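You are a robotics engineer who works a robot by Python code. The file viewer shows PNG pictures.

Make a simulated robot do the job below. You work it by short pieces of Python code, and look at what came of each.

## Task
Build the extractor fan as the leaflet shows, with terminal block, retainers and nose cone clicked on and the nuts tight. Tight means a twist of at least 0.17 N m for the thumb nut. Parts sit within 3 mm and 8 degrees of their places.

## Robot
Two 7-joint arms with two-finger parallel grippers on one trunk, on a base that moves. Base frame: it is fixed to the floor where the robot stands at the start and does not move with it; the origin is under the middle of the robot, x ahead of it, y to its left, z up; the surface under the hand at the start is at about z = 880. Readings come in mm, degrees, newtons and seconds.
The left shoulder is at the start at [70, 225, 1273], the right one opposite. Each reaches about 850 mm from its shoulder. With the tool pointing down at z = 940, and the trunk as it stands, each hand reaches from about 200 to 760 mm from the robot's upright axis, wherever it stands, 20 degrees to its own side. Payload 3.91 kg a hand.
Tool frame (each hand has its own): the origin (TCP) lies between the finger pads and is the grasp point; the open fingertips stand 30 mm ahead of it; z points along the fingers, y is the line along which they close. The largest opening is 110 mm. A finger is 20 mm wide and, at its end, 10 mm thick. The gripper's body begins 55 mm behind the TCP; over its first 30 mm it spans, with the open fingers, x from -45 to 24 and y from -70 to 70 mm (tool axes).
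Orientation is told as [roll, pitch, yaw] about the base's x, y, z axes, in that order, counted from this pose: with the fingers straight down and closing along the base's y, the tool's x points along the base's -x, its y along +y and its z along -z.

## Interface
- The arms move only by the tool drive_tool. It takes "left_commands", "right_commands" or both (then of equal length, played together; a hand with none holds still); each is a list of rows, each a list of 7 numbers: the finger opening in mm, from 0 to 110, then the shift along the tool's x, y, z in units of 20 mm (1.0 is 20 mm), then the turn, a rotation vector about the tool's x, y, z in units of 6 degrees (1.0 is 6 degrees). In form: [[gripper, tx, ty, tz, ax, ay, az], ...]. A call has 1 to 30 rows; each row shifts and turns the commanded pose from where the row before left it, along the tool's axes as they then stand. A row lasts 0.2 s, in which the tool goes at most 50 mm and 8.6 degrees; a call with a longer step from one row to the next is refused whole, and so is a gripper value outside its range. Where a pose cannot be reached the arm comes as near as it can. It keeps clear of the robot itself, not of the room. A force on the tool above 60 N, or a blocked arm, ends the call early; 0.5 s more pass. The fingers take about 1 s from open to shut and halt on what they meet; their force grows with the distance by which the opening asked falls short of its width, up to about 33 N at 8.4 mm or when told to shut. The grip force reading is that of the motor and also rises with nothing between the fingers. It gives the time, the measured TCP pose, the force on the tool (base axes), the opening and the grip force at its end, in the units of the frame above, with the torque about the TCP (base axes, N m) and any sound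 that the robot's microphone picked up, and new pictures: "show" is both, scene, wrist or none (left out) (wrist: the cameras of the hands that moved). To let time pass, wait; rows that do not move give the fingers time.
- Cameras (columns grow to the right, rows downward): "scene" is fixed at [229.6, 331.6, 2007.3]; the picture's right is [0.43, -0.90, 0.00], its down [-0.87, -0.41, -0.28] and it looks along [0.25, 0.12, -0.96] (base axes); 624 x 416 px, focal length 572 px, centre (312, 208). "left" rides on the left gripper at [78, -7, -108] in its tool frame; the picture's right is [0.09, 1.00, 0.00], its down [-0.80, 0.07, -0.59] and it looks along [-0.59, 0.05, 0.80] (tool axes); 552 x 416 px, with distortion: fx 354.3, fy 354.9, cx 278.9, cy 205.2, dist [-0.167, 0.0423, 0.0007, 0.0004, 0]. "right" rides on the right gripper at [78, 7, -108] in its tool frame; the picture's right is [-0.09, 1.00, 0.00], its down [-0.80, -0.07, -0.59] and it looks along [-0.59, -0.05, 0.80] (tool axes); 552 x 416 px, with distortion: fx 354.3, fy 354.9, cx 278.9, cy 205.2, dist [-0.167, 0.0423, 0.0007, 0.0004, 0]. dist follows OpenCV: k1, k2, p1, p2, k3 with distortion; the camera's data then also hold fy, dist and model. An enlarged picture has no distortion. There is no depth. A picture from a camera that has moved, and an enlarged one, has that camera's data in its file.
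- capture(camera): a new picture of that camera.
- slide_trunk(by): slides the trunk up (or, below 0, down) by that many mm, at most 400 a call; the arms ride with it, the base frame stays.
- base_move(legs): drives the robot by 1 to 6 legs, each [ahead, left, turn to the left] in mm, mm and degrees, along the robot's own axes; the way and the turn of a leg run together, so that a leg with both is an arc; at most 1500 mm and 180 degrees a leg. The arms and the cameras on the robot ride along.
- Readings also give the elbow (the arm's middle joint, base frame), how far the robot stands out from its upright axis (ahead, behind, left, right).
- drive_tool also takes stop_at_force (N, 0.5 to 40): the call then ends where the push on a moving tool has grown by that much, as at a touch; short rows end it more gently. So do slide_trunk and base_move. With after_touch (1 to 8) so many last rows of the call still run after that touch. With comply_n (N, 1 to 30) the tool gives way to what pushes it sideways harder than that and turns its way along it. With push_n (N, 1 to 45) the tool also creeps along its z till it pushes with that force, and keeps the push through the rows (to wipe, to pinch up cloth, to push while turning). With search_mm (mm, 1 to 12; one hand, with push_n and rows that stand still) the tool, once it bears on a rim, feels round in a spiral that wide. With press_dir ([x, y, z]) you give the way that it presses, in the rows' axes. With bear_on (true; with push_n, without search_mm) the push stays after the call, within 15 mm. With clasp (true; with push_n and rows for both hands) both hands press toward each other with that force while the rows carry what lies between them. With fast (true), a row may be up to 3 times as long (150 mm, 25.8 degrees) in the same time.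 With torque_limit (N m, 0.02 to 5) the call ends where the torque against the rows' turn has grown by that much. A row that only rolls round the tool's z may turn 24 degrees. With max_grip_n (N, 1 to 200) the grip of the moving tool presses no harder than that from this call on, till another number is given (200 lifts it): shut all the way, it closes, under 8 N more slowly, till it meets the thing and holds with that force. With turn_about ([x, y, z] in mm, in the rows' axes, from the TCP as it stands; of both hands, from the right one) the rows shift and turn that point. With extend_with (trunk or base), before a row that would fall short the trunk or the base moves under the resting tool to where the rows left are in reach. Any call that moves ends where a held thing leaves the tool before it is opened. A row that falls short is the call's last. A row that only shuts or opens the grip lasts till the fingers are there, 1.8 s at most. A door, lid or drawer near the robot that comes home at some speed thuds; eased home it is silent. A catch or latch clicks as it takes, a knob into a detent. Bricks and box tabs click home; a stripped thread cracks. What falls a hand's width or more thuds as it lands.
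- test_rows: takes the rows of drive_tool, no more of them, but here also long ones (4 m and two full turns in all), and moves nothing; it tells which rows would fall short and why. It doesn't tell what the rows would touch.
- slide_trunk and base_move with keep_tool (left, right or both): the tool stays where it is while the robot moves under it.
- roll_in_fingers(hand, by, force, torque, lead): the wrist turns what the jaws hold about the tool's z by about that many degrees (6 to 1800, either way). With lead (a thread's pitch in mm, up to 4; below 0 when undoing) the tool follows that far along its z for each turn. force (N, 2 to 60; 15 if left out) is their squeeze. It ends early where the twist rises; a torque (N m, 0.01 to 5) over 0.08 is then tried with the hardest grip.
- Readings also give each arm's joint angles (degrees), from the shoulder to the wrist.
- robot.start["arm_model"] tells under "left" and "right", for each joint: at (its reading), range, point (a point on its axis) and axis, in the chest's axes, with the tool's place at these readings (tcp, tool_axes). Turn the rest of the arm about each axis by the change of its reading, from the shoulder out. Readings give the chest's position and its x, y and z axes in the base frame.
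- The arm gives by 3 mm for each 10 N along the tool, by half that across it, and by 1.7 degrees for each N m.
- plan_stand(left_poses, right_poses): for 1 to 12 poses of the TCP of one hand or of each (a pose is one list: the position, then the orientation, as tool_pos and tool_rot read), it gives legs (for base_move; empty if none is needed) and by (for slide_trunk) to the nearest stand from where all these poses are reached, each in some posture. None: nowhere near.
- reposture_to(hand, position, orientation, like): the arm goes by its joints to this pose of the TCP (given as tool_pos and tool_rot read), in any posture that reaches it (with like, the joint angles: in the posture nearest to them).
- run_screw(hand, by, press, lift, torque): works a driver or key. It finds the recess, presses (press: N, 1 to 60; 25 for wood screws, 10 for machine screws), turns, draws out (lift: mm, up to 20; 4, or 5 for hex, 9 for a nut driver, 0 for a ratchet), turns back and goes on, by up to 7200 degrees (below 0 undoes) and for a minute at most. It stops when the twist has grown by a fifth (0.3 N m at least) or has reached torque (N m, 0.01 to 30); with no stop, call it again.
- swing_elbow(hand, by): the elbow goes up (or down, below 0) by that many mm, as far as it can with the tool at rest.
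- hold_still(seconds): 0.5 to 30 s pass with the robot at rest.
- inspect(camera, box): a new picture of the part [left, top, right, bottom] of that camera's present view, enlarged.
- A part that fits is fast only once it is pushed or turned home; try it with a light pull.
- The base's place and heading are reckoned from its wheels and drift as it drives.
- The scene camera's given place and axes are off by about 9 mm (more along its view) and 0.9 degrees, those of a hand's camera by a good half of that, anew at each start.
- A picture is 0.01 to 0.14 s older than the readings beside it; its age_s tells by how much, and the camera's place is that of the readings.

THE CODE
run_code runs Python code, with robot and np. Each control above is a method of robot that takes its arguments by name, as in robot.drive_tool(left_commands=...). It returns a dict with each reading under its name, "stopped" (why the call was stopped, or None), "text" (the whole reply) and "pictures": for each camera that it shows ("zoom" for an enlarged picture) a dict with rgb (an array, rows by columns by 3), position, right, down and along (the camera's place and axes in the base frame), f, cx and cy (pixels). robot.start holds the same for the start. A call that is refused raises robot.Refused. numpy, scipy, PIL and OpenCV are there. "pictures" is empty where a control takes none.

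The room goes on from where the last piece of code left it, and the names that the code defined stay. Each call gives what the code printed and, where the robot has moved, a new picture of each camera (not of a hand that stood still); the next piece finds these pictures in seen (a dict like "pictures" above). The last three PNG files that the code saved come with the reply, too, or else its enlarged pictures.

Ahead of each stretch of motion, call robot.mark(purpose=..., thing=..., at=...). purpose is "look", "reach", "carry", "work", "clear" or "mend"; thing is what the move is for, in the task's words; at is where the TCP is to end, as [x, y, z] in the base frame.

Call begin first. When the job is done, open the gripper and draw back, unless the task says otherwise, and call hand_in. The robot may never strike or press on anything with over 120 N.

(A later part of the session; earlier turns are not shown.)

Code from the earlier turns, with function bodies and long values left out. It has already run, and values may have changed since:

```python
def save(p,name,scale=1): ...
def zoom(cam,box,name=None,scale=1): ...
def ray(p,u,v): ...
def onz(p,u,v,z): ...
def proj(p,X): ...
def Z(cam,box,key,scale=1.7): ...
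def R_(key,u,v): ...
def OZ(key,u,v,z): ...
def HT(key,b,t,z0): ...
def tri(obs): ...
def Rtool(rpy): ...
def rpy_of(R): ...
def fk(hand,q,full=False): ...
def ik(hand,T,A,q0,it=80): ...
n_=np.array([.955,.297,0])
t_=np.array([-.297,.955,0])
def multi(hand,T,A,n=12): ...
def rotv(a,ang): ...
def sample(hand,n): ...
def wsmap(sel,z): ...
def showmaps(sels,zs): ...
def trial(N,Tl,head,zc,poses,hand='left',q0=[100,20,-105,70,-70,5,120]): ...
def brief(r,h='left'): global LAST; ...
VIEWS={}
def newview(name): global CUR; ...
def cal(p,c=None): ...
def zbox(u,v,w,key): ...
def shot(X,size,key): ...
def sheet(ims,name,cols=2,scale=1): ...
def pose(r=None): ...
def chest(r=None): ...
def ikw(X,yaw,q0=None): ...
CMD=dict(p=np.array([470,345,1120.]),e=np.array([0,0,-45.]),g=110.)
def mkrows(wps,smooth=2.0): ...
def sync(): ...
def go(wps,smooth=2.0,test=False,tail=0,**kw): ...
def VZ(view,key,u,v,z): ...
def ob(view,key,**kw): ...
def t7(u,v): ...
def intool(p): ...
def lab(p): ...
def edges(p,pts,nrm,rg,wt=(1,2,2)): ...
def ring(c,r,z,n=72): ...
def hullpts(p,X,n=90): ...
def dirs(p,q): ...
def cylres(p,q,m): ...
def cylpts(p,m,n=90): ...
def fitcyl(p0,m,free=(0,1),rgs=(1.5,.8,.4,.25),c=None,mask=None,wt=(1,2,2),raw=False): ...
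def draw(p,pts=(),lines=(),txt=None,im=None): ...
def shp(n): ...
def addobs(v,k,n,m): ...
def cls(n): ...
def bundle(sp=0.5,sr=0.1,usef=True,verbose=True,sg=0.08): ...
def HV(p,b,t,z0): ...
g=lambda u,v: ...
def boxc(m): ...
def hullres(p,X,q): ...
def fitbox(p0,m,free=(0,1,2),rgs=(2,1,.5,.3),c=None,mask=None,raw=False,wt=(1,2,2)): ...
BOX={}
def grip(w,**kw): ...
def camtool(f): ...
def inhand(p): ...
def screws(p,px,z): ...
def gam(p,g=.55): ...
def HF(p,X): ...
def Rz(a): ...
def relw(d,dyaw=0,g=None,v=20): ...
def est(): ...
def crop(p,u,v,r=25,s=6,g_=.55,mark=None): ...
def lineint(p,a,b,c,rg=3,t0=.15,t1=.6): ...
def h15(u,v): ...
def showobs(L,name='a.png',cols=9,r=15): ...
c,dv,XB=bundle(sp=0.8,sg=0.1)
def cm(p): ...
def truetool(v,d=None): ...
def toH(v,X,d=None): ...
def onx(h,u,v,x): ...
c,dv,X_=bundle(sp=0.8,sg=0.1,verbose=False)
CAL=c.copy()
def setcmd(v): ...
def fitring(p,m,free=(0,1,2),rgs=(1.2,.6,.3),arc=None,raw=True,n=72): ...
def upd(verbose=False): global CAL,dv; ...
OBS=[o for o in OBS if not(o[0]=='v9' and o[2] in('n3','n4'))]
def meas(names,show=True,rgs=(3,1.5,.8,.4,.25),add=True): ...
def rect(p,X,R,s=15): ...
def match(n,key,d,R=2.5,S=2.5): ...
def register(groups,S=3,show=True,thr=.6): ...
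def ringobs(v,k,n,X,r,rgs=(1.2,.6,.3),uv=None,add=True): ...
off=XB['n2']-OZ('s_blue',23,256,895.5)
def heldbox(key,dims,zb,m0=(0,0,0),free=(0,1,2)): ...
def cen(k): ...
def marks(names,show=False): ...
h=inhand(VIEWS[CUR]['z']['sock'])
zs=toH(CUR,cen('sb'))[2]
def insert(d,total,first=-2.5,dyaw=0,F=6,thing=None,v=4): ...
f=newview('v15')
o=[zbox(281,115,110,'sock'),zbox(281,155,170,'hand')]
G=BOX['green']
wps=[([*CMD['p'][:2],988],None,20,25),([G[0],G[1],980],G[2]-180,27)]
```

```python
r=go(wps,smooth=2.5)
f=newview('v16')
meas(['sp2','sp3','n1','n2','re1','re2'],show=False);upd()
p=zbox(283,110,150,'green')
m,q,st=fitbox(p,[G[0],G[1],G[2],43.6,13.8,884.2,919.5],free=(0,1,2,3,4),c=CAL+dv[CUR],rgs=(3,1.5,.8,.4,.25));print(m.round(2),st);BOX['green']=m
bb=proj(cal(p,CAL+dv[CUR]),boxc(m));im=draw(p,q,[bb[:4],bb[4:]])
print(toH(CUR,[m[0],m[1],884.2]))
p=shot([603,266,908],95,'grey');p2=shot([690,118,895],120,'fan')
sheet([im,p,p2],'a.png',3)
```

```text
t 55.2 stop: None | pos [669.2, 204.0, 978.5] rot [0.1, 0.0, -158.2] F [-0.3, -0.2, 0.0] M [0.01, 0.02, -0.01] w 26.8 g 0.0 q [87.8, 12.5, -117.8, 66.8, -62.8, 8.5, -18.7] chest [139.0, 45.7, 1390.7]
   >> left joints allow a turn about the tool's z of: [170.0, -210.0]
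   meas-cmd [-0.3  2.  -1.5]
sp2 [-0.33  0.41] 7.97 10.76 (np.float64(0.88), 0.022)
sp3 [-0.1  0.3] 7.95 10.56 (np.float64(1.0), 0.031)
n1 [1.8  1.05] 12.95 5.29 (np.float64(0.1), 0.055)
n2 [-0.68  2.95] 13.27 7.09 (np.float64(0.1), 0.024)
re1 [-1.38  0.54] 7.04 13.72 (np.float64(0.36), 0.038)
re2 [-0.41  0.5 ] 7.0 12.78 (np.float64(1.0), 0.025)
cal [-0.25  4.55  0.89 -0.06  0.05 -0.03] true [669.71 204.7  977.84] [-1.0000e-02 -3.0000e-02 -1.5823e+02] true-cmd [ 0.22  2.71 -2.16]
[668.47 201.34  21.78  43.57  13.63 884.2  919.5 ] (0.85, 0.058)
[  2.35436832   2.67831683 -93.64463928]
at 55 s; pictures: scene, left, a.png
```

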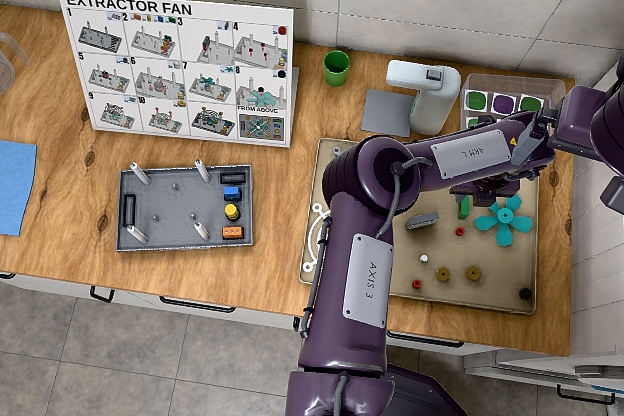

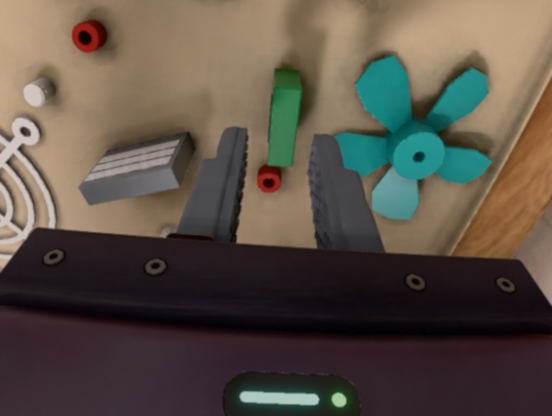

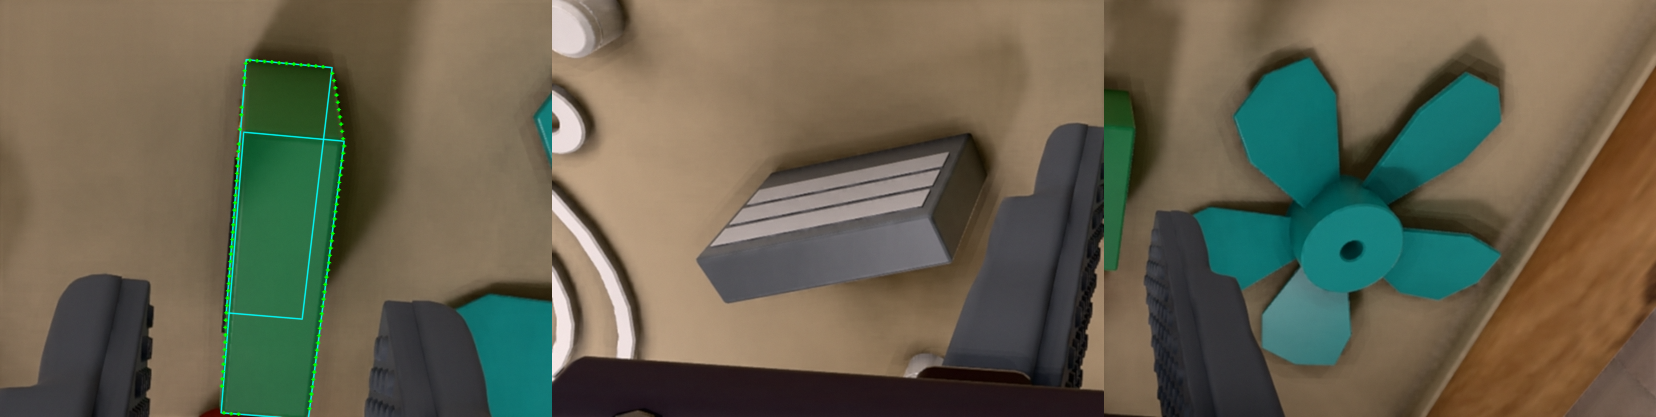

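```python
m,q,st=fitbox(VIEWS[CUR]['z']['grey'],[603.5,265.5,-51,56,14,884.2,929],free=(0,1,2,3,4,6),c=CAL+dv[CUR],rgs=(3,1.5,.8,.4,.25));print(m.round(2),st);BOX['grey']=m
G=BOX['green'];e=truetool(CUR)[0]-CMD['p']
robot.mark(purpose='reach',thing='green board',at=[G[0],G[1],933])
r=go([(np.array([G[0],G[1],933])-.5*e,G[2]-180,24,16)]);r=grip(0)
f=newview('v17');p=zbox(281,150,190,'hand')
meas(['sp3','re2'],show=False);upd()
zb=toH(CUR,[G[0],G[1],884.2])[2];print(toH(CUR,[G[0],G[1],884.2]))
HELD,im=heldbox('hand',(43.6,13.7,35.3),zb);sheet([im],'a.png',1,1.3)
```

```text
[604.17 265.18 -51.25  58.28  12.67 884.2  929.9 ] (0.85, 0.036)
t 56.8 stop: None | pos [666.6, 202.2, 930.7] rot [0.1, 0.1, -158.2] F [0.7, -0.4, -0.5] M [0.03, -0.01, 0.0] w 24.0 g 0.1 q [82.1, 9.5, -119.6, 60.5, -58.9, 7.4, -20.5] chest [138.9, 45.7, 1390.7]
   >> left joints allow a turn about the tool's z of: [170.0, -220.0]
   meas-cmd [-1.8  2.2 -3.4]
t 57.6 stop: None | pos [667.7, 200.8, 932.3] rot [0.2, 0.0, -158.2] F [0.7, -0.2, -0.2] M [-0.01, 0.03, 0.01] w 12.8 g 33.0 q [82.3, 9.6, -119.6, 60.5, -59.0, 7.5, -20.6] chest [139.0, 45.6, 1390.8]
   >> left joints allow a turn about the tool's z of: [170.0, -220.0]
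sp3 [ 1.58 -1.55] 7.91 10.54 (np.float64(0.98), 0.029)
re2 out of view
cal [-0.24  4.61  0.98 -0.06  0.04 -0.02] true [668.92 202.14 931.87] [ 3.0000e-02  0.0000e+00 -1.5812e+02] true-cmd [ 0.56  2.16 -2.21]
[  0.71655132   0.54917918 -47.66746509]
held [  0.35  -0.21   0.05  43.6   13.7  -47.67 -12.37] (0.34, 0.07)
at 58 s; pictures: scene, left, a.png
```

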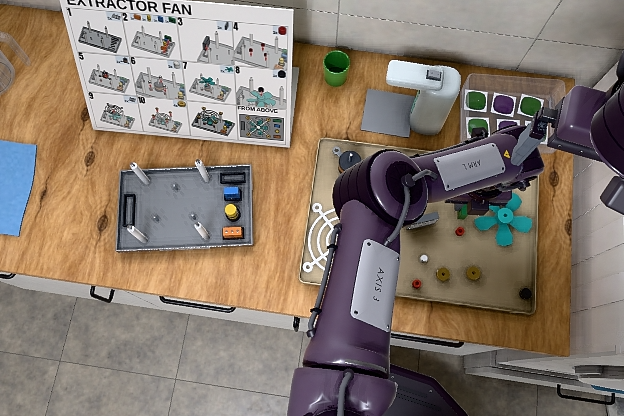

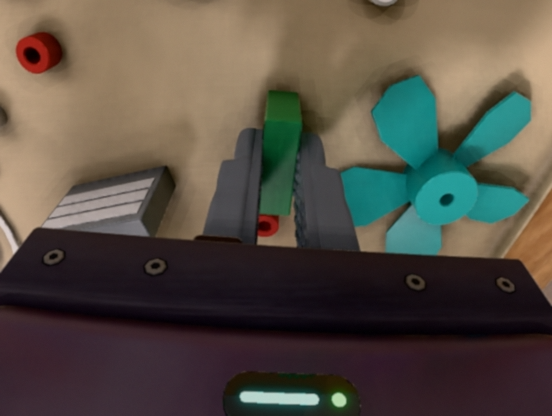

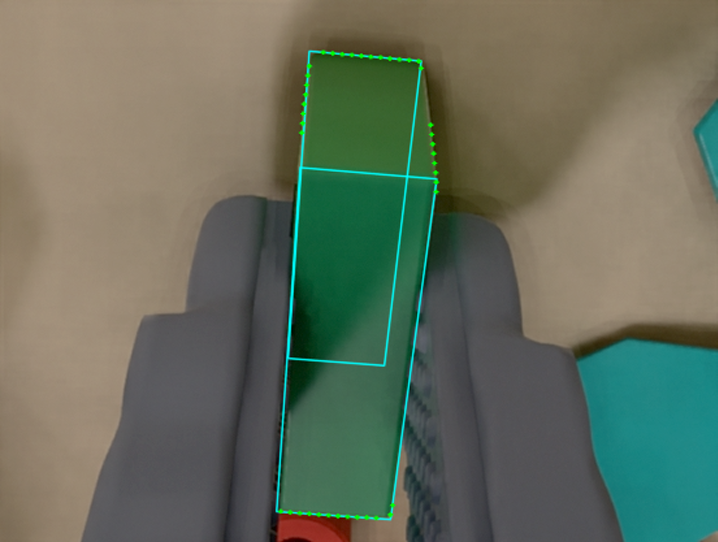

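```python
setcmd(CUR)
tgt=cen('sg')-Rz(-62.1)@[HELD[0],HELD[1],HELD[5]]+[0,0,7];print(tgt)
robot.mark(purpose='carry',thing='green board',at=tgt.tolist())
r=go([([*CMD['p'][:2],992],None,0,30),([*tgt[:2],990],-62.1,0),(tgt,None,0,14)],smooth=2.5)
f=newview('v18');print(camtool(f))
ims=marks(['oo1','oo2','oo3','st2'])
register(dict(sb=['sb1','sb2'],so=['so1','so5']),thr=.6)
o=[zbox(281,105,110,'sock'),zbox(281,150,190,'hand')];sheet([gam(i) for i in o]+[ims[0],ims[-1]],'b.png',2,1)
```

```text
[527.86343697 650.28565767 951.75219807]
t 62.4 stop: None | pos [525.6, 650.4, 950.2] rot [0.0, 0.0, -62.2] F [0.1, -0.9, 0.0] M [-0.01, 0.01, 0.01] w 12.8 g 33.2 q [80.8, 63.1, -114.9, 59.9, -58.4, 12.1, 21.4] chest [137.3, 48.6, 1391.9]
   >> left joints allow a turn about the tool's z of: [200.0, -160.0]
   meas-cmd [-2.3  0.1 -1.6]
(array([526.58982596, 650.07998305, 950.68120008]), array([ 1.58639871e-02, -6.08607439e-02, -6.22868295e+01]))
v18 oo1 [419.61 604.87   2.87 910.99] (0.83, 0.046)
v18 oo2 [424.72 595.24   2.87 910.98] (0.79, 0.033)
v18 oo3 [429.85 585.66   2.89 910.96] (0.81, 0.043)
v18 st2 [504.22 697.96   2.18 991.8 ] (0.72, 0.051)
sb1 0.64 [0.8 0.6] | sb2 0.29 [-0.3  0.4] | so1 0.86 [1.1 0.7] | so5 0.94 [1.1 0.9] |
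at 62 s; pictures: scene, left, a.png, b.png
```

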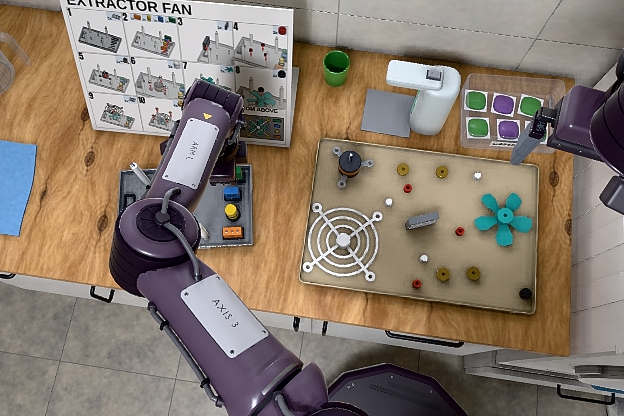

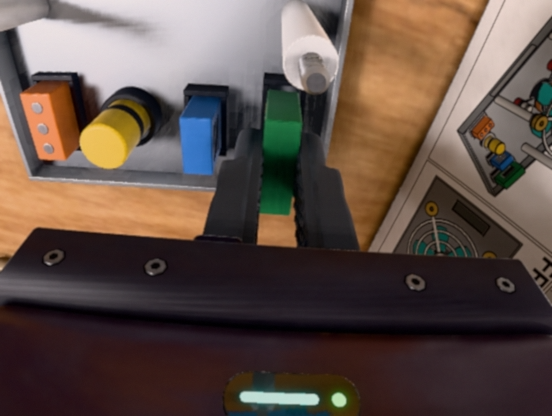

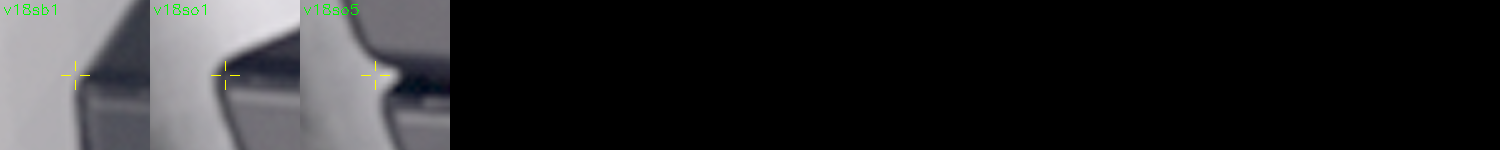

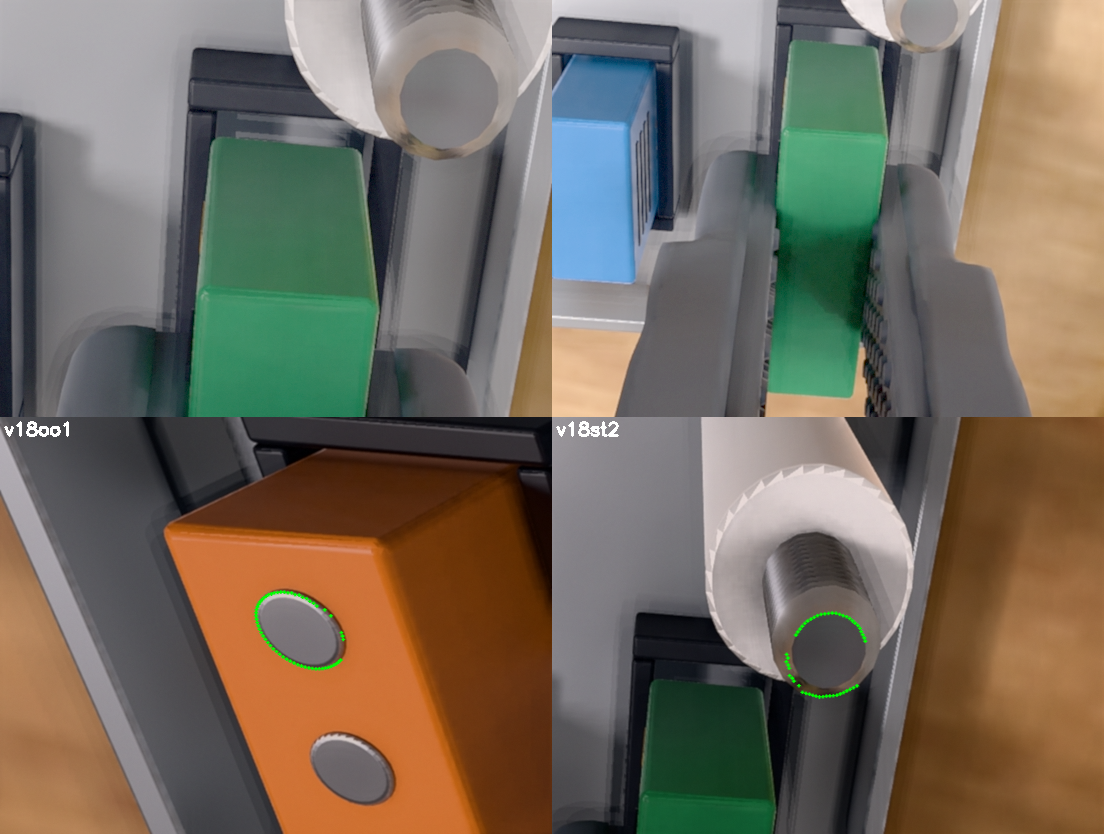

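```python
ringobs(CUR,'sock','st2',XB['st2'],1.97,(.25,.12),uv=(450,99))
ob(CUR,'sock',sg1=(189.5,77));upd()
HELD,im2=heldbox('hand',(43.6,13.7,35.3),-47.67)
print(toH(CUR,cen('sg')).round(2),toH(CUR,[XB['sg%d'%i] for i in(1,2,3,4)]).round(2))
h=inhand(VIEWS[CUR]['z']['sock']);zs=toH(CUR,cen('sg'))[2]
pp=[(189.5,77),(216,112),(374,140),(402,170),(174,325),(385,345)]
print([onz(h,*a,zs).round(2) for a in pp],[onz(h,*a,-47.67).round(2) for a in[(210,137),(361,149)]])
sheet([crop(h,*a,20,6,g_=.4) for a in pp+[(210,137),(361,149)]],'a.png',8,.8)
```

```text
v18 st2 [504.1  698.19   1.95 991.8 ] (1.0, 0.012)
cal [-0.19  4.59  0.98 -0.07  0.02 -0.03] true [526.2  650.02 951.5 ] [  0.    -0.1  -62.34] true-cmd [-1.66 -0.27 -0.25]
held [ 2.400e-01 -1.800e-01  2.000e-02  4.360e+01  1.370e+01 -4.767e+01
 -1.237e+01] (0.29, 0.078)
[  0.69   1.36 -54.54] [[-24.39  -9.36 -54.46]
 [-24.64  11.02 -54.47]
 [ 25.83  12.25 -54.62]
 [ 25.97  -8.46 -54.61]]
[array([-24.48,  -9.46, -54.54]), array([-21.43,  -6.73, -54.54]), array([-20.11,   8.68, -54.54]), array([-17.44,  11.77, -54.54]), array([  0.71,  -9.49, -54.54]), array([  0.99,  12.52, -54.54])] [array([-21.27,  -7.11, -47.67]), array([-21.4 ,   6.94, -47.67])]
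at 62 s; pictures: a.png
```

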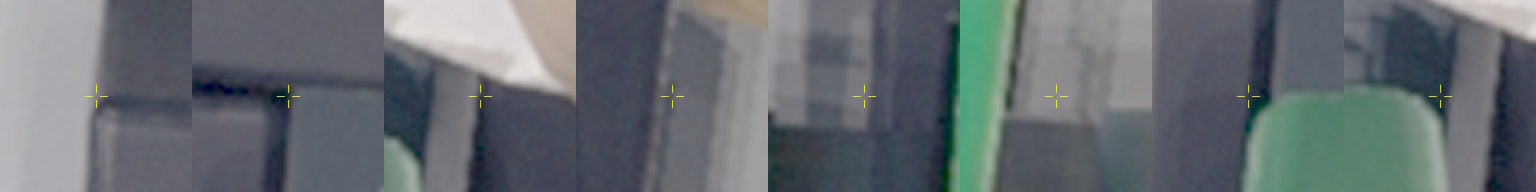

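```python
r=insert([0.4,1.25],-20.5,dyaw=.25,thing='green board')
f=newview('v19');print(camtool(f))
o=[zbox(281,105,110,'sock'),zbox(281,150,190,'hand')];sheet([gam(i) for i in o],'b.png',2,.8)
```

```text
t 64.1 stop: stopped in row 6 (left hand): the force on the tool changed by as much as was asked; the commanded pose now lies on the row's line, as far along as the tool got | pos [527.5, 649.6, 943.7] rot [0.1, 0.0, -61.7] F [0.3, 0.5, -0.2] M [0.04, 0.03, 0.0] w 12.8 g 32.4 q [79.4, 61.9, -114.6, 58.3, -57.7, 12.6, 21.9] chest [137.3, 48.4, 1391.9]
   >> left joints allow a turn about the tool's z of: [200.0, -160.0]
   >> stopped in row 6 (left hand): the force on the tool changed by as much as was asked; the commanded pose now lies on the row's line, as far along as the tool got
(array([528.47135383, 649.73790898, 944.48134307]), array([ 1.61447097e-02, -5.46826714e-02, -6.16845319e+01]))
at 64 s; pictures: scene, left, b.png
```

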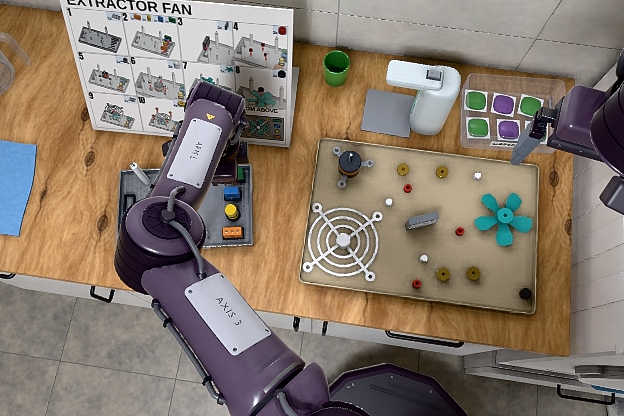

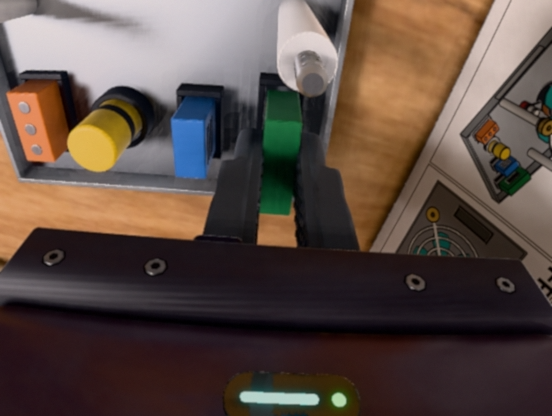

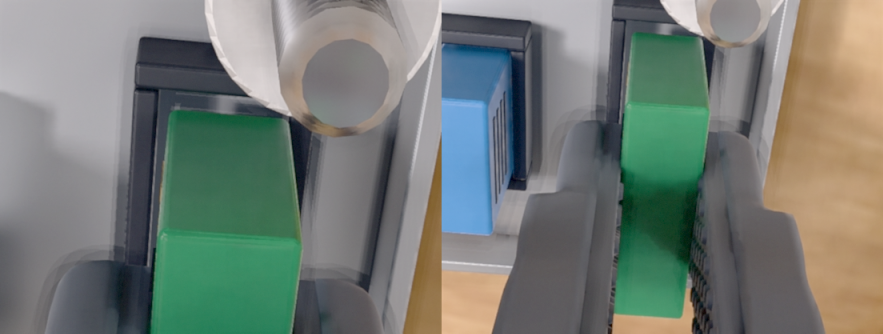

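```python
ringobs(CUR,'sock','st2',XB['st2'],1.97,(.25,.12),uv=(432,102));marks(['oo1','oo2','oo3']);register(dict(sb=['sb1'],so=['so1','so5']),thr=.6,show=False)
ob(CUR,'sock',sg1=(169.5,78));upd()
print(toH(CUR,cen('sg')).round(2))
h=inhand(VIEWS[CUR]['z']['sock']);zs=toH(CUR,cen('sg'))[2]
pp=[(169.5,78),(197,113),(398,175)]
print([onz(h,*a,zs).round(2) for a in pp],[onz(h,*a,zs).round(2) for a in[(211,137),(362,149)]])
sheet([crop(h,*a,20,6,g_=.4) for a in pp+[(211,137),(362,149)]],'a.png',8,.8)
```

```text
v19 st2 [503.63 698.25   1.98 991.31] (1.0, 0.011)
v19 oo1 [418.73 604.48   2.88 910.66] (0.78, 0.039)
v19 oo2 [423.91 594.83   2.9  910.65] (0.78, 0.041)
v19 oo3 [429.05 585.2    2.89 910.64] (0.81, 0.041)
sb1 0.97 [-0.1  0.5] | so1 0.97 [0.1 0.4] | so5 0.97 [0.1 0.5] | 
cal [-0.17  4.59  0.99 -0.07  0.02 -0.04] true [528.65 649.53 944.88] [ 2.000e-02 -7.000e-02 -6.176e+01] true-cmd [ 1.15 -0.07  1.18]
[ -0.92  -0.61 -48.02]
[array([-26.17, -11.15, -48.02]), array([-23.24,  -8.46, -48.02]), array([-19.16,  10.73, -48.02])] [array([-21.16,  -7.02, -48.02]), array([-21.29,   7.06, -48.02])]
at 64 s; pictures: a.png
```

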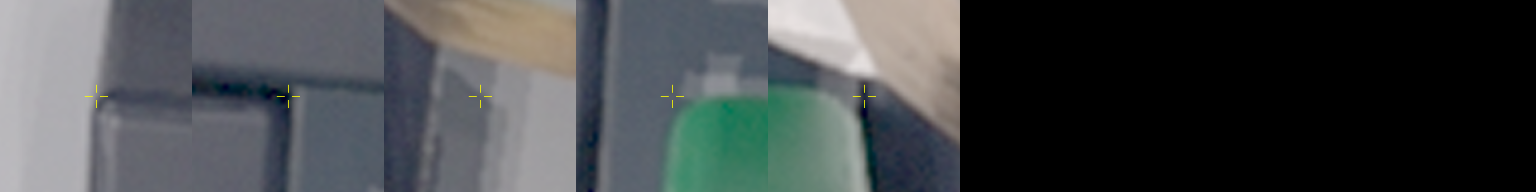

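```python
r=insert([-1.5,-0.8],-14,first=0.8,thing='green board')
f=newview('v20');print(camtool(f))
o=[zbox(281,105,110,'sock'),zbox(281,150,190,'hand')];sheet([gam(i) for i in o],'b.png',2,.8)
```

```text
t 66.0 stop: stopped in row 6 (left hand): the force on the tool changed by as much as was asked; the commanded pose now lies on the row's line, as far along as the tool got | pos [525.9, 650.6, 933.9] rot [0.1, 0.1, -61.7] F [0.5, 1.8, 1.2] M [0.05, -0.03, -0.01] w 12.8 g 32.8 q [77.7, 61.2, -114.4, 57.0, -56.3, 13.0, 21.9] chest [137.3, 48.3, 1391.9]
   >> left joints allow a turn about the tool's z of: [210.0, -170.0]
   >> stopped in row 6 (left hand): the force on the tool changed by as much as was asked; the commanded pose now lies on the row's line, as far along as the tool got
(array([526.71932615, 649.86632337, 932.80297548]), array([-1.35189279e-01, -1.13344890e-02, -6.18262366e+01]))
at 66 s; pictures: scene, left, b.png
```

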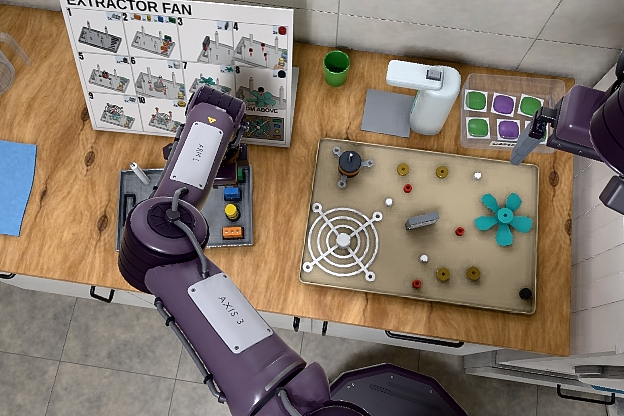

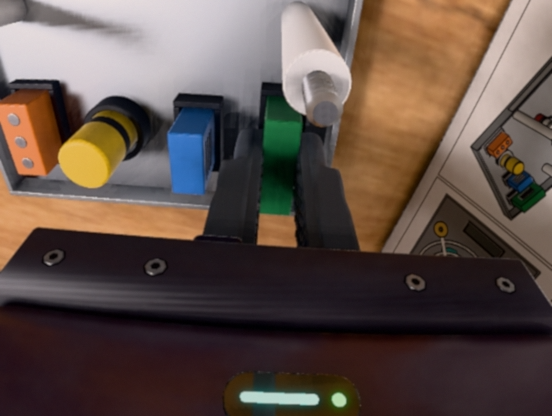

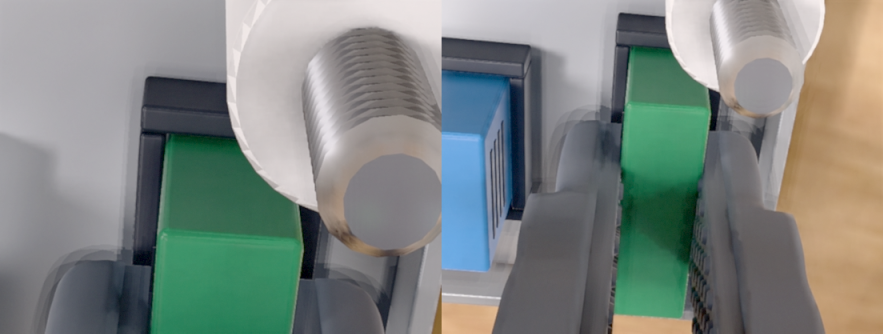

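```python
robot.mark(purpose='clear',thing='green board',at=[526.3,650.2,933.5])
grip(20)
CMD['p']=np.array([526.6,650.1,933.3]);CMD['e']=np.array([0,0,-61.8])
G=BOX['grey']
robot.mark(purpose='reach',thing='grey unit',at=[G[0],G[1],985])
r=go([([*CMD['p'][:2],992],None,20,25),([G[0],G[1],990],G[2],27),([G[0],G[1],978],None,27,10)],smooth=2.5)
f=newview('v21')
meas(['sp2','sp3','n1','n2','re1','re2','n4'],show=False);upd()
p=zbox(283,115,190,'grey')
m,q,st=fitbox(p,G,free=(0,1,2,3,4),c=CAL+dv[CUR],rgs=(2,1.5,.8,.4,.25));print(m.round(2),st)
bb=proj(cal(p,CAL+dv[CUR]),boxc(m));im=draw(p,q,[bb[:4],bb[4:]]);print(toH(CUR,[m[0],m[1],884.2]));sheet([im],'a.png',1)
```

```text
t 66.5 stop: None | pos [525.7, 652.0, 933.8] rot [0.0, 0.1, -61.8] F [0.1, 0.2, 0.4] M [0.04, -0.02, -0.03] w 19.8 g 0.0 q [77.6, 61.2, -114.4, 56.9, -56.3, 13.1, 21.8] chest [137.4, 48.4, 1391.9]
   >> left joints allow a turn about the tool's z of: [210.0, -170.0]
t 70.0 stop: None | pos [605.6, 266.2, 979.0] rot [0.0, -0.1, -51.1] F [-0.2, -1.2, -0.1] M [-0.02, 0.03, -0.04] w 25.7 g 0.0 q [79.4, 32.6, -102.7, 84.9, -70.7, -7.4, 83.5] chest [137.4, 47.5, 1395.0]
   >> left joints allow a turn about the tool's z of: [270.0, -90.0]
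   meas-cmd [1.4 1.  1. ]
sp2 [-0.03 -1.78] 6.48 17.69 (np.float64(0.26), 0.035)
sp3 [-0.71 -0.42] 7.94 10.76 (np.float64(1.0), 0.014)
n1 [-0.17  0.31] 12.45 7.68 (np.float64(0.87), 0.042)
n2 [-0.36  0.44] 12.42 7.75 (np.float64(0.94), 0.049)
re1 [-0.25  0.04] 6.97 12.83 (np.float64(1.0), 0.02)
re2 [-0.5  -0.41] 6.95 12.82 (np.float64(1.0), 0.019)
n4 [ 0.78 -0.18] 12.51 7.72 (np.float64(0.88), 0.05)
cal [-0.14  4.6   1.   -0.07  0.01 -0.04] true [605.76 266.08 978.68] [ -0.12  -0.06 -51.15] true-cmd [1.59 0.9  0.68]
[602.91 265.14 -51.19  58.    14.74 884.2  929.9 ] (0.74, 0.045)
[ -1.14295466  -2.59784742 -94.48673483]
at 70 s; pictures: scene, left, a.png
```

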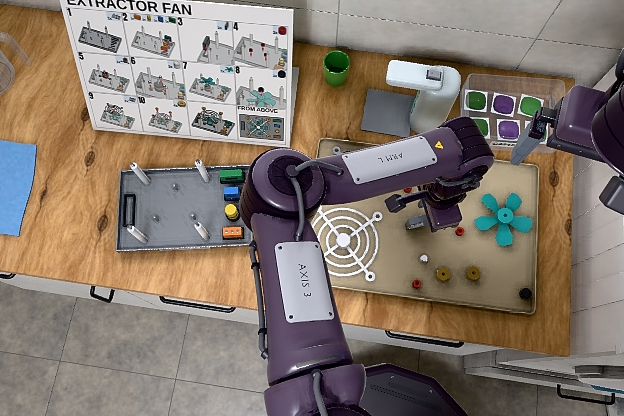

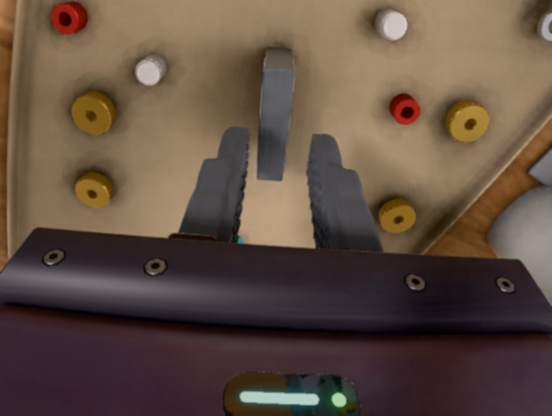

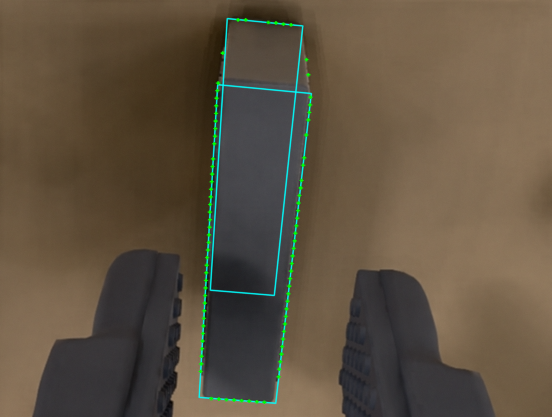

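```python
G=m.copy();BOX['grey']=G;e=truetool(CUR)[0]-CMD['p']
robot.mark(purpose='reach',thing='grey unit',at=[G[0],G[1],940])
r=go([(np.array([G[0],G[1],940])-.7*e,G[2],27,14)]);r=grip(0)
f=newview('v22');p=zbox(281,150,230,'hand')
meas(['sp3','re2','re1','n1','n3'],show=False);upd()
zb=toH(CUR,[G[0],G[1],884.2])[2];print(toH(CUR,[G[0],G[1],884.2]))
HELD,im=heldbox('hand',(58,14.7,45.7),zb);sheet([im],'a.png',1,1.3)
UU=np.array([.4711,-.8821,0]);VV=np.array([.8821,.4711,0]);PC=(XB['st1']+XB['st2'])/2-np.linalg.norm(XB['st1']-XB['st2'])/2*UU;PC[2]=0;print(PC)
def PL(u,v,z): return PC+u*UU+v*VV+[0,0,z]
tgt=PL(-93.6,0,990)
wps=[([*CMD['p'][:2],1000],None,0,35),([520,470,1065],-20,0),([*tgt[:2],1065],28.1,0),(tgt,None,0,25)]
go(wps,test=True,smooth=2.5)
```

```text
t 71.3 stop: None | pos [601.4, 264.1, 939.5] rot [-0.1, 0.0, -51.1] F [-0.3, -0.3, 0.0] M [-0.02, -0.02, 0.03] w 25.7 g 0.0 q [75.2, 30.9, -104.1, 81.1, -66.4, -9.3, 81.2] chest [137.5, 47.3, 1395.0]
   >> left joints allow a turn about the tool's z of: [270.0, -100.0]
   meas-cmd [-0.4 -0.4 -0. ]
t 72.3 stop: None | pos [602.7, 263.3, 938.3] rot [-0.1, -0.1, -51.1] F [-0.5, -0.1, -0.6] M [0.03, 0.01, -0.02] w 13.1 g 33.4 q [75.3, 30.8, -104.1, 80.9, -66.4, -9.1, 81.1] chest [137.5, 47.2, 1395.0]
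   >> left joints allow a turn about the tool's z of: [270.0, -100.0]
sp3 [-0.31 -1.19] 7.98 10.8 (np.float64(1.0), 0.016)
re2 [-0.33 -1.17] 6.99 12.91 (np.float64(1.0), 0.024)
re1 [-0.33 -1.42] 7.01 12.91 (np.float64(1.0), 0.017)
n1 [-0.26 -1.47] 12.51 7.77 (np.float64(0.87), 0.039)
n3 [-0.27 -1.79] 12.51 7.94 (np.float64(0.89), 0.042)
cal [-0.08  4.58  1.02 -0.07 -0.01 -0.04] true [602.26 264.12 939.38] [-2.200e-01 -1.000e-02 -5.119e+01] true-cmd [ 0.46 -0.4  -0.14]
[ -0.40029359   1.36993606 -55.17897476]
held [ -0.34   0.12   1.17  58.    14.7  -55.18  -9.48] (0.35, 0.072)
[420.15240269 723.55504207   0.        ]
21 rows: every row is in reach
at 72 s; pictures: scene, left, a.png
```

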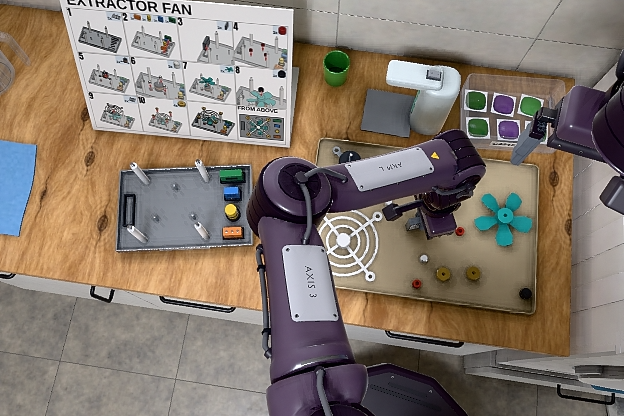

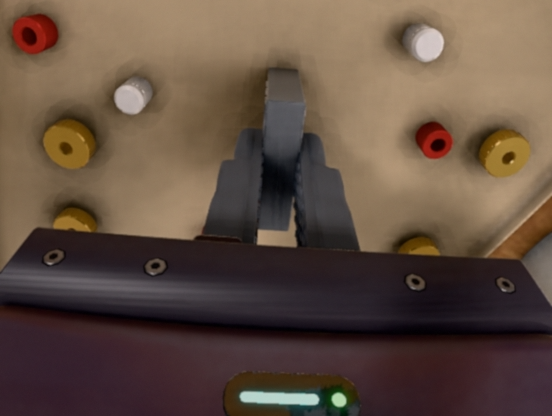

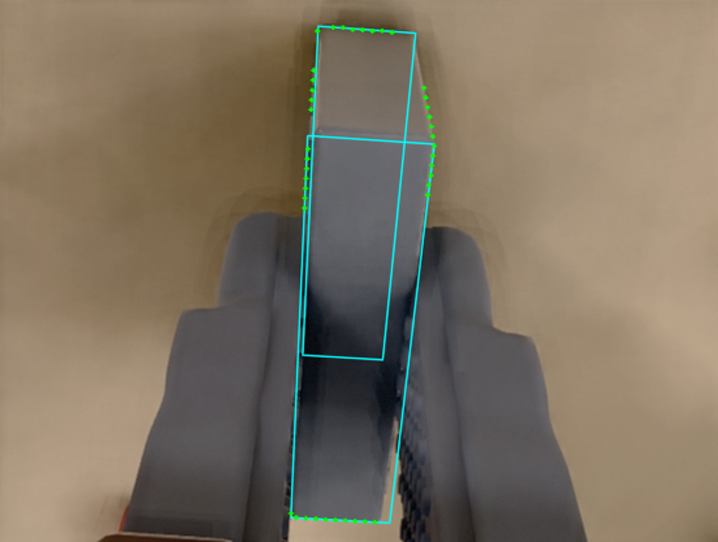

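```python
robot.mark(purpose='carry',thing='grey unit',at=[*tgt[:2],1030])
wps[-1]=([*tgt[:2],1030],None,0,20)
r=go(wps,smooth=2.5)
f=newview('v23');print(camtool(f))
XB['st3']=PL(-62.2,62.2,991.5);XB['st4']=PL(-62.2,-62.2,991.5)
for n,a in dict(pin1=90,pin2=210,pin3=330).items(): XB[n]=PL(43.3*np.cos(np.radians(a)),43.3*np.sin(np.radians(a)),910)
o=[shot(PL(-93.6,0,895),75,'sock'),zbox(281,150,230,'hand')]+[shot(XB[n]-[0,0,5],30,n) for n in('pin1','pin2','pin3','st1','st2','st3','st4')];print([i is None for i in o])
sheet([gam(i,.7) for i in o if i],'a.png',3,1)
```

```text
t 77.1 stop: None | pos [375.1, 806.4, 1030.5] rot [-0.1, 0.1, 28.1] F [-0.1, 0.3, -0.6] M [0.0, 0.0, 0.03] w 13.0 g 32.5 q [85.3, 78.9, -110.6, 43.1, -71.3, 17.6, 77.8] chest [136.9, 49.3, 1389.3]
   >> left joints allow a turn about the tool's z of: [260.0, -100.0]
   meas-cmd [-1.   0.3  0.5]
(array([ 377.02558161,  805.44055824, 1031.0507913 ]), array([-2.14239604e-01,  2.24869341e-02,  2.80749586e+01]))
[False, False, False, False, False, True, False, False, True]
at 77 s; pictures: scene, left, a.png
```

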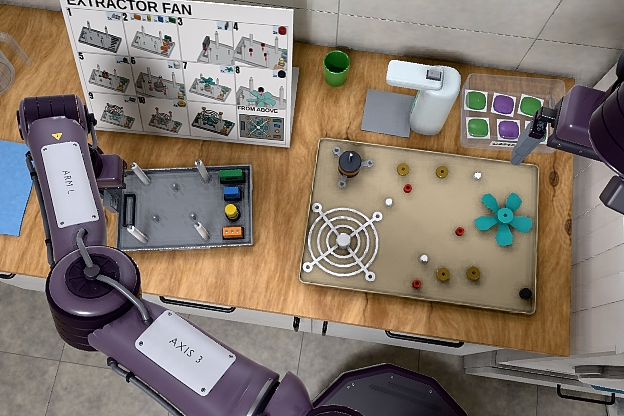

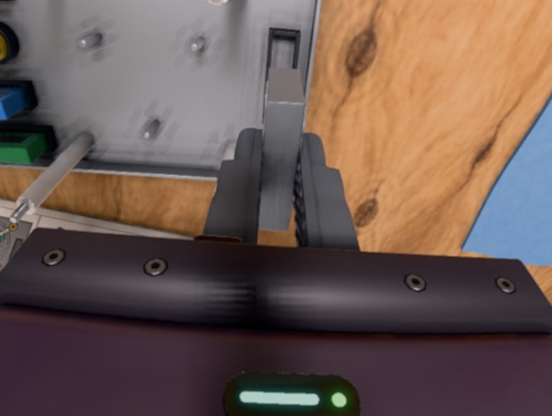

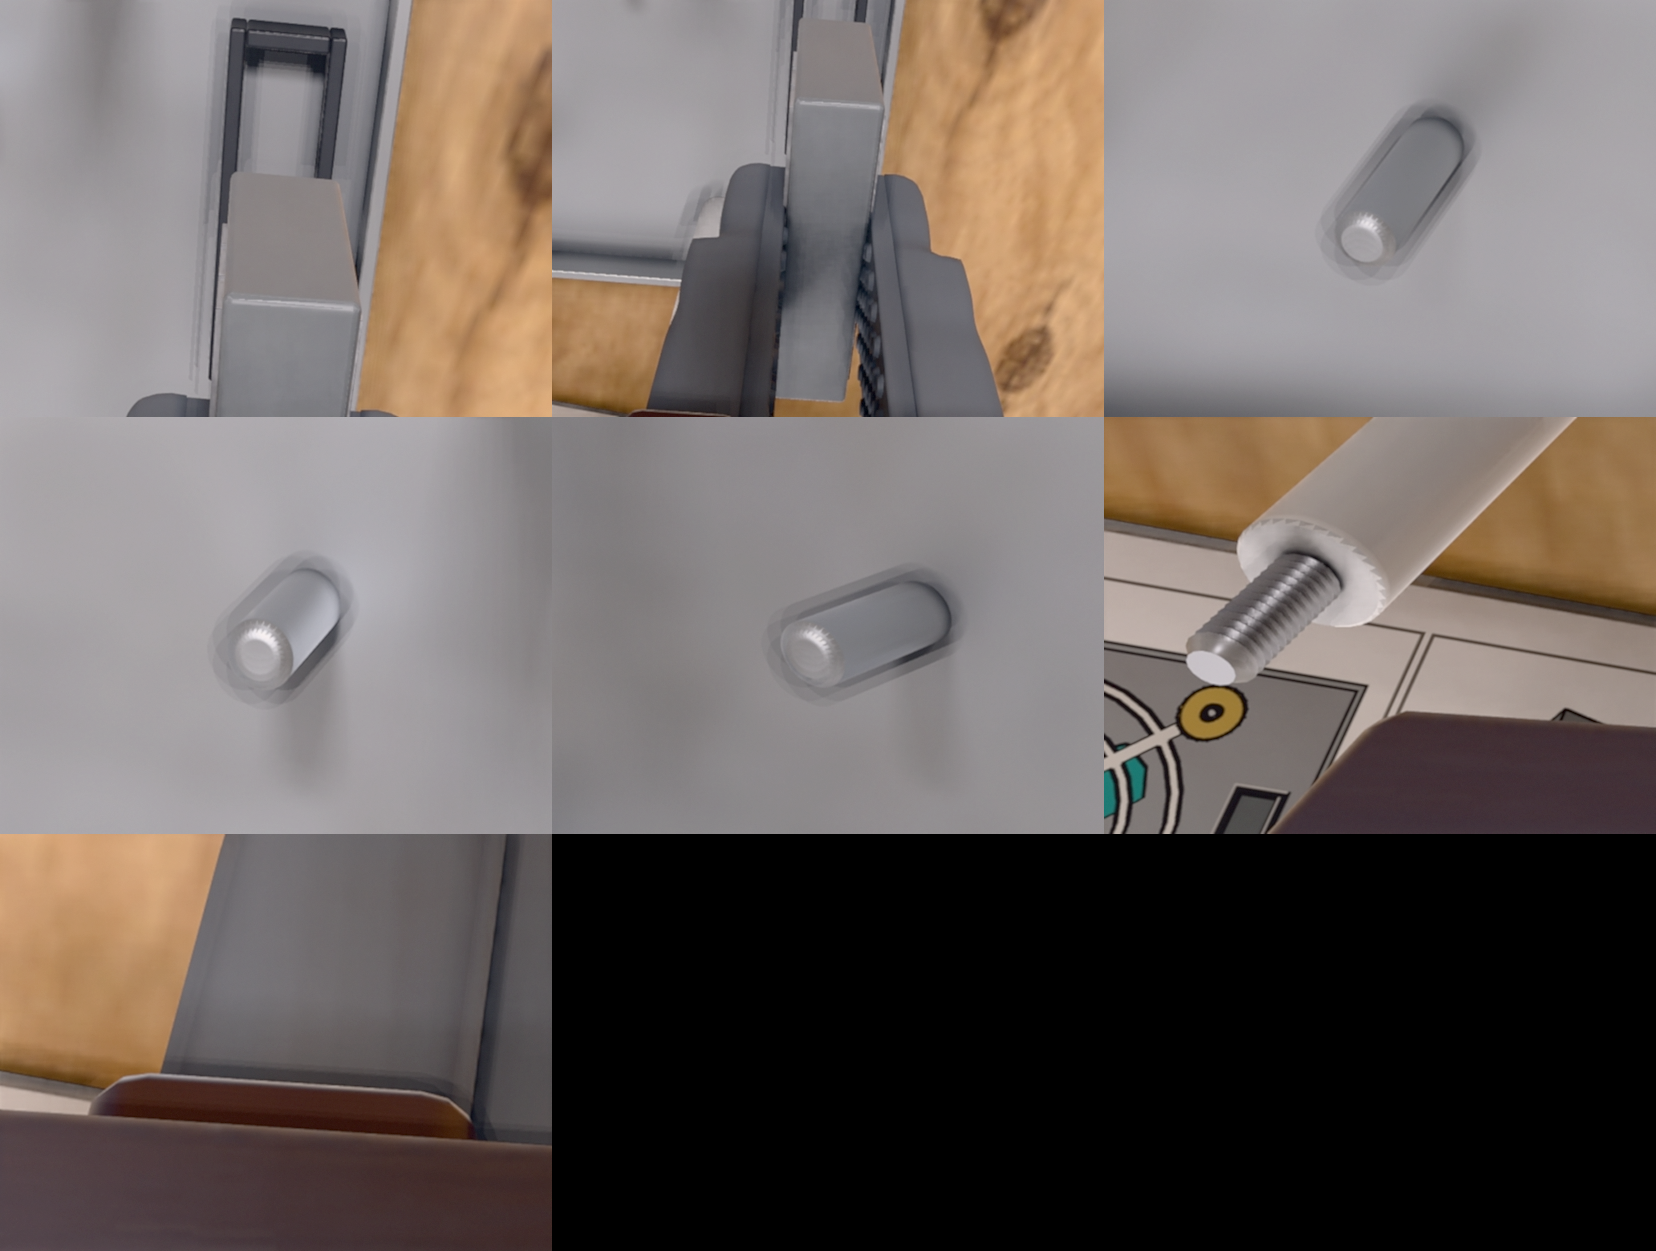

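```python
ims=[]
for n,uv in dict(pin1=(259,243),pin2=(258,240),pin3=(253,237)).items(): ims.append(ringobs(CUR,n,n,XB[n],1.6,(.25,.15),uv))
ims.append(ringobs(CUR,'st2','st2',XB['st2'],1.95,(.3,.15),(107,250)))
n0=len(OBS)
ob('v0','plR',pin3=(398,149),pin1=(492,269));ob('v0','plL',pin2=(245,180),st3=(370,392),st4=(402,109))
showobs(OBS[n0:],'b.png',r=12)
upd(True)
o=[zbox(284,50,70,'sk'),zbox(284,86,70,'hn'),zbox(274,215,70,'hf')]
sheet([gam(i,.6) for i in o],'a.png',3,1)
```

```text
v23 pin1 [459.72 743.57   1.84 910.  ] (0.62, 0.044)
v23 pin2 [385.02 745.77   1.49 910.  ] (0.86, 0.036)
v23 pin3 [420.13 679.97   1.53 910.  ] (0.82, 0.037)
v23 st2 [505.68 697.45   2.   991.16] (1.0, 0.02)
cal [-0.01  4.64  1.13 -0.06 -0.03 -0.02] sd [0.21 0.59 0.78 0.07 0.07 0.06] finger [-0.52  0.94  0.03] tilt [-0.5  1.2] cost 83.7
   v0 [ 0.07  0.7   0.5   0.11  0.02 -0.05]
   v1 [-0.87 -0.38 -0.2   0.08 -0.01  0.02]
   v10 [-0.4  -0.28  0.19 -0.02  0.   -0.06]
   v12 [ 0.01 -0.49  0.06  0.02 -0.03 -0.03]
   v13 [ 0.2   0.11  0.09 -0.01  0.01 -0.  ]
   v14 [ 0.2   0.25  1.56  0.   -0.01  0.05]
   v16 [ 0.64 -0.08  0.15  0.02  0.05 -0.01]
   v17 [-0.83  0.75 -0.24 -0.02 -0.04 -0.03]
   v18 [-0.25  0.32 -0.58 -0.04 -0.02  0.02]
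   v19 [ 0.18  0.59 -0.04 -0.02 -0.04  0.06]
   v2 [-0.4   0.4   0.09  0.04 -0.04 -0.02]
   v21 [ 0.28  0.42 -0.72 -0.02  0.01 -0.04]
   v22 [ 0.98 -0.47 -0.34  0.02 -0.02  0.04]
   v23 [ 0.73 -0.44 -0.42  0.06  0.03  0.01]
   v3 [-0.11 -0.11 -0.08  0.01 -0.01  0.  ]
   v4 [-0.47 -0.8  -0.47 -0.08  0.03  0.  ]
   v5 [ 0.74  0.7   0.36 -0.18  0.11  0.02]
   v8 [ 0.24  0.12  0.74 -0.04 -0.01  0.03]
   v9 [ 0.38 -0.3   0.42  0.02  0.    0.06]
rms 0.08 [('v5', 'sb4', [0.28, 0.06]), ('v5', 'sg4', [0.35, 0.07]), ('v4', 'sb4', [-0.28, -0.04]), ('v4', 'sg1', [-0.05, -0.39]), ('v0', 'so1', [-0.04, -0.42]), ('v0', 'sb3', [-0.13, 0.49]), ('v0', 'sg3', [0.37, -0.01]), ('v0', 'sg2', [-0.35, -0.01])]
{'gA': [462.4, 312.6, 887.1], 'gB': [581.0, 348.3, 887.1], 'gD': [545.3, 466.7, 887.3], 'n1': [526.1, 185.8, 892.0], 'n2': [553.3, 133.3, 892.0], 'n3': [694.0, 340.7, 892.2], 'o1': [513.0, 265.0, 908.2], 'o2': [515.0, 275.8, 908.2], 'o3': [516.9, 286.6, 908.2], 'oo1': [418.9, 603.9, 910.5], 'oo2': [424.0, 594.2, 910.5], 'oo3': [429.2, 584.5, 910.5], 'pin1': [457.9, 744.0, 911.0], 'pin2': [383.6, 746.2, 911.0], 'pin3': [418.5, 680.6, 910.9], 're1': [538.8, 231.3, 890.5], 're2': [616.2, 339.3, 890.6], 'sb1': [477.0, 642.2, 896.8], 'sb2': [495.1, 652.0, 896.8], 'sb3': [511.6, 621.6, 896.8], 'sb4': [493.6, 611.8, 896.8], 'sg1': [506.8, 667.1, 896.8], 'sg2': [524.8, 676.7, 896.8], 'sg3': [549.3, 632.6, 896.8], 'sg4': [531.0, 622.8, 896.8], 'so1': [404.2, 607.7, 892.7], 'so2': [423.9, 618.5, 892.7], 'so4': [424.1, 570.2, 892.7], 'so5': [405.3, 605.2, 892.7], 'so6': [425.4, 616.0, 892.7], 'sp1': [487.0, 225.0, 889.7], 'sp2': [621.5, 187.0, 889.6], 'sp3': [660.9, 316.2, 889.7], 'st1': [394.9, 639.7, 991.2], 'st2': [504.3, 697.8, 991.2], 'yellow': [664.4, 262.1, 904.8]}
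cal [-0.01  4.64  1.13 -0.06 -0.03 -0.02] true [ 376.    805.72 1031.05] [-0.19  0.08 28.08] true-cmd [-0.06 -0.4   1.05]
at 77 s; pictures: b.png, a.png
```

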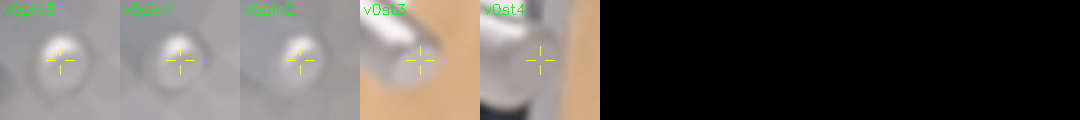

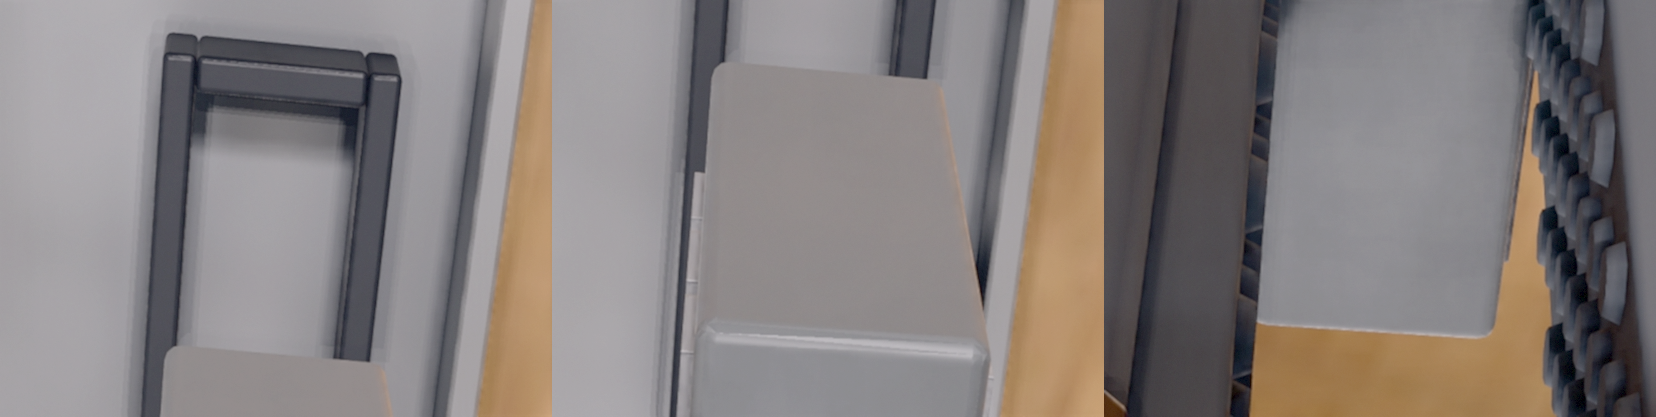

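```python
OBS[:]=[o for o in OBS if o[2] not in('st3','st4')]
V=VIEWS[CUR]['z'];w=cal(V['sk'],CAL+dv[CUR]);hk=HV(w,(166,33),(164,54),885.6);print('wall',hk)
h=inhand(V['sk']);zs=toH(CUR,[376,806,885.6+hk])[2]
print(zs,[onz(h,*a,zs).round(2)[:2].tolist() for a in[(164,54),(402,76),(196,92),(365,107),(145,340),(372,355)]])
h=inhand(V['hn']);print([onz(h,*a,-55.2).round(2)[:2].tolist() for a in[(160,62),(391,82)]],[onz(h,*a,-9.5).round(2)[:2].tolist() for a in[(145,325),(439,348)]])
h=inhand(V['hf']);print([onz(h,*a,-9.5).round(2)[:2].tolist() for a in[(153,324),(389,338)]])
ob(CUR,'sk',sk1=(164,54),sk2=(402,76))
```

```text
wall 10.533953787654923
-134.91391957443267 [[-32.9, -9.49], [-33.01, 11.5], [-30.14, -6.46], [-30.25, 8.55], [-8.78, -9.56], [-9.31, 11.7]]
[[-29.56, -7.28], [-29.63, 6.71]] [[-29.99, -6.91], [-30.11, 6.75]]
[[28.91, -6.55], [28.77, 6.75]]
at 77 s; pictures: none, as the robot has not moved
```

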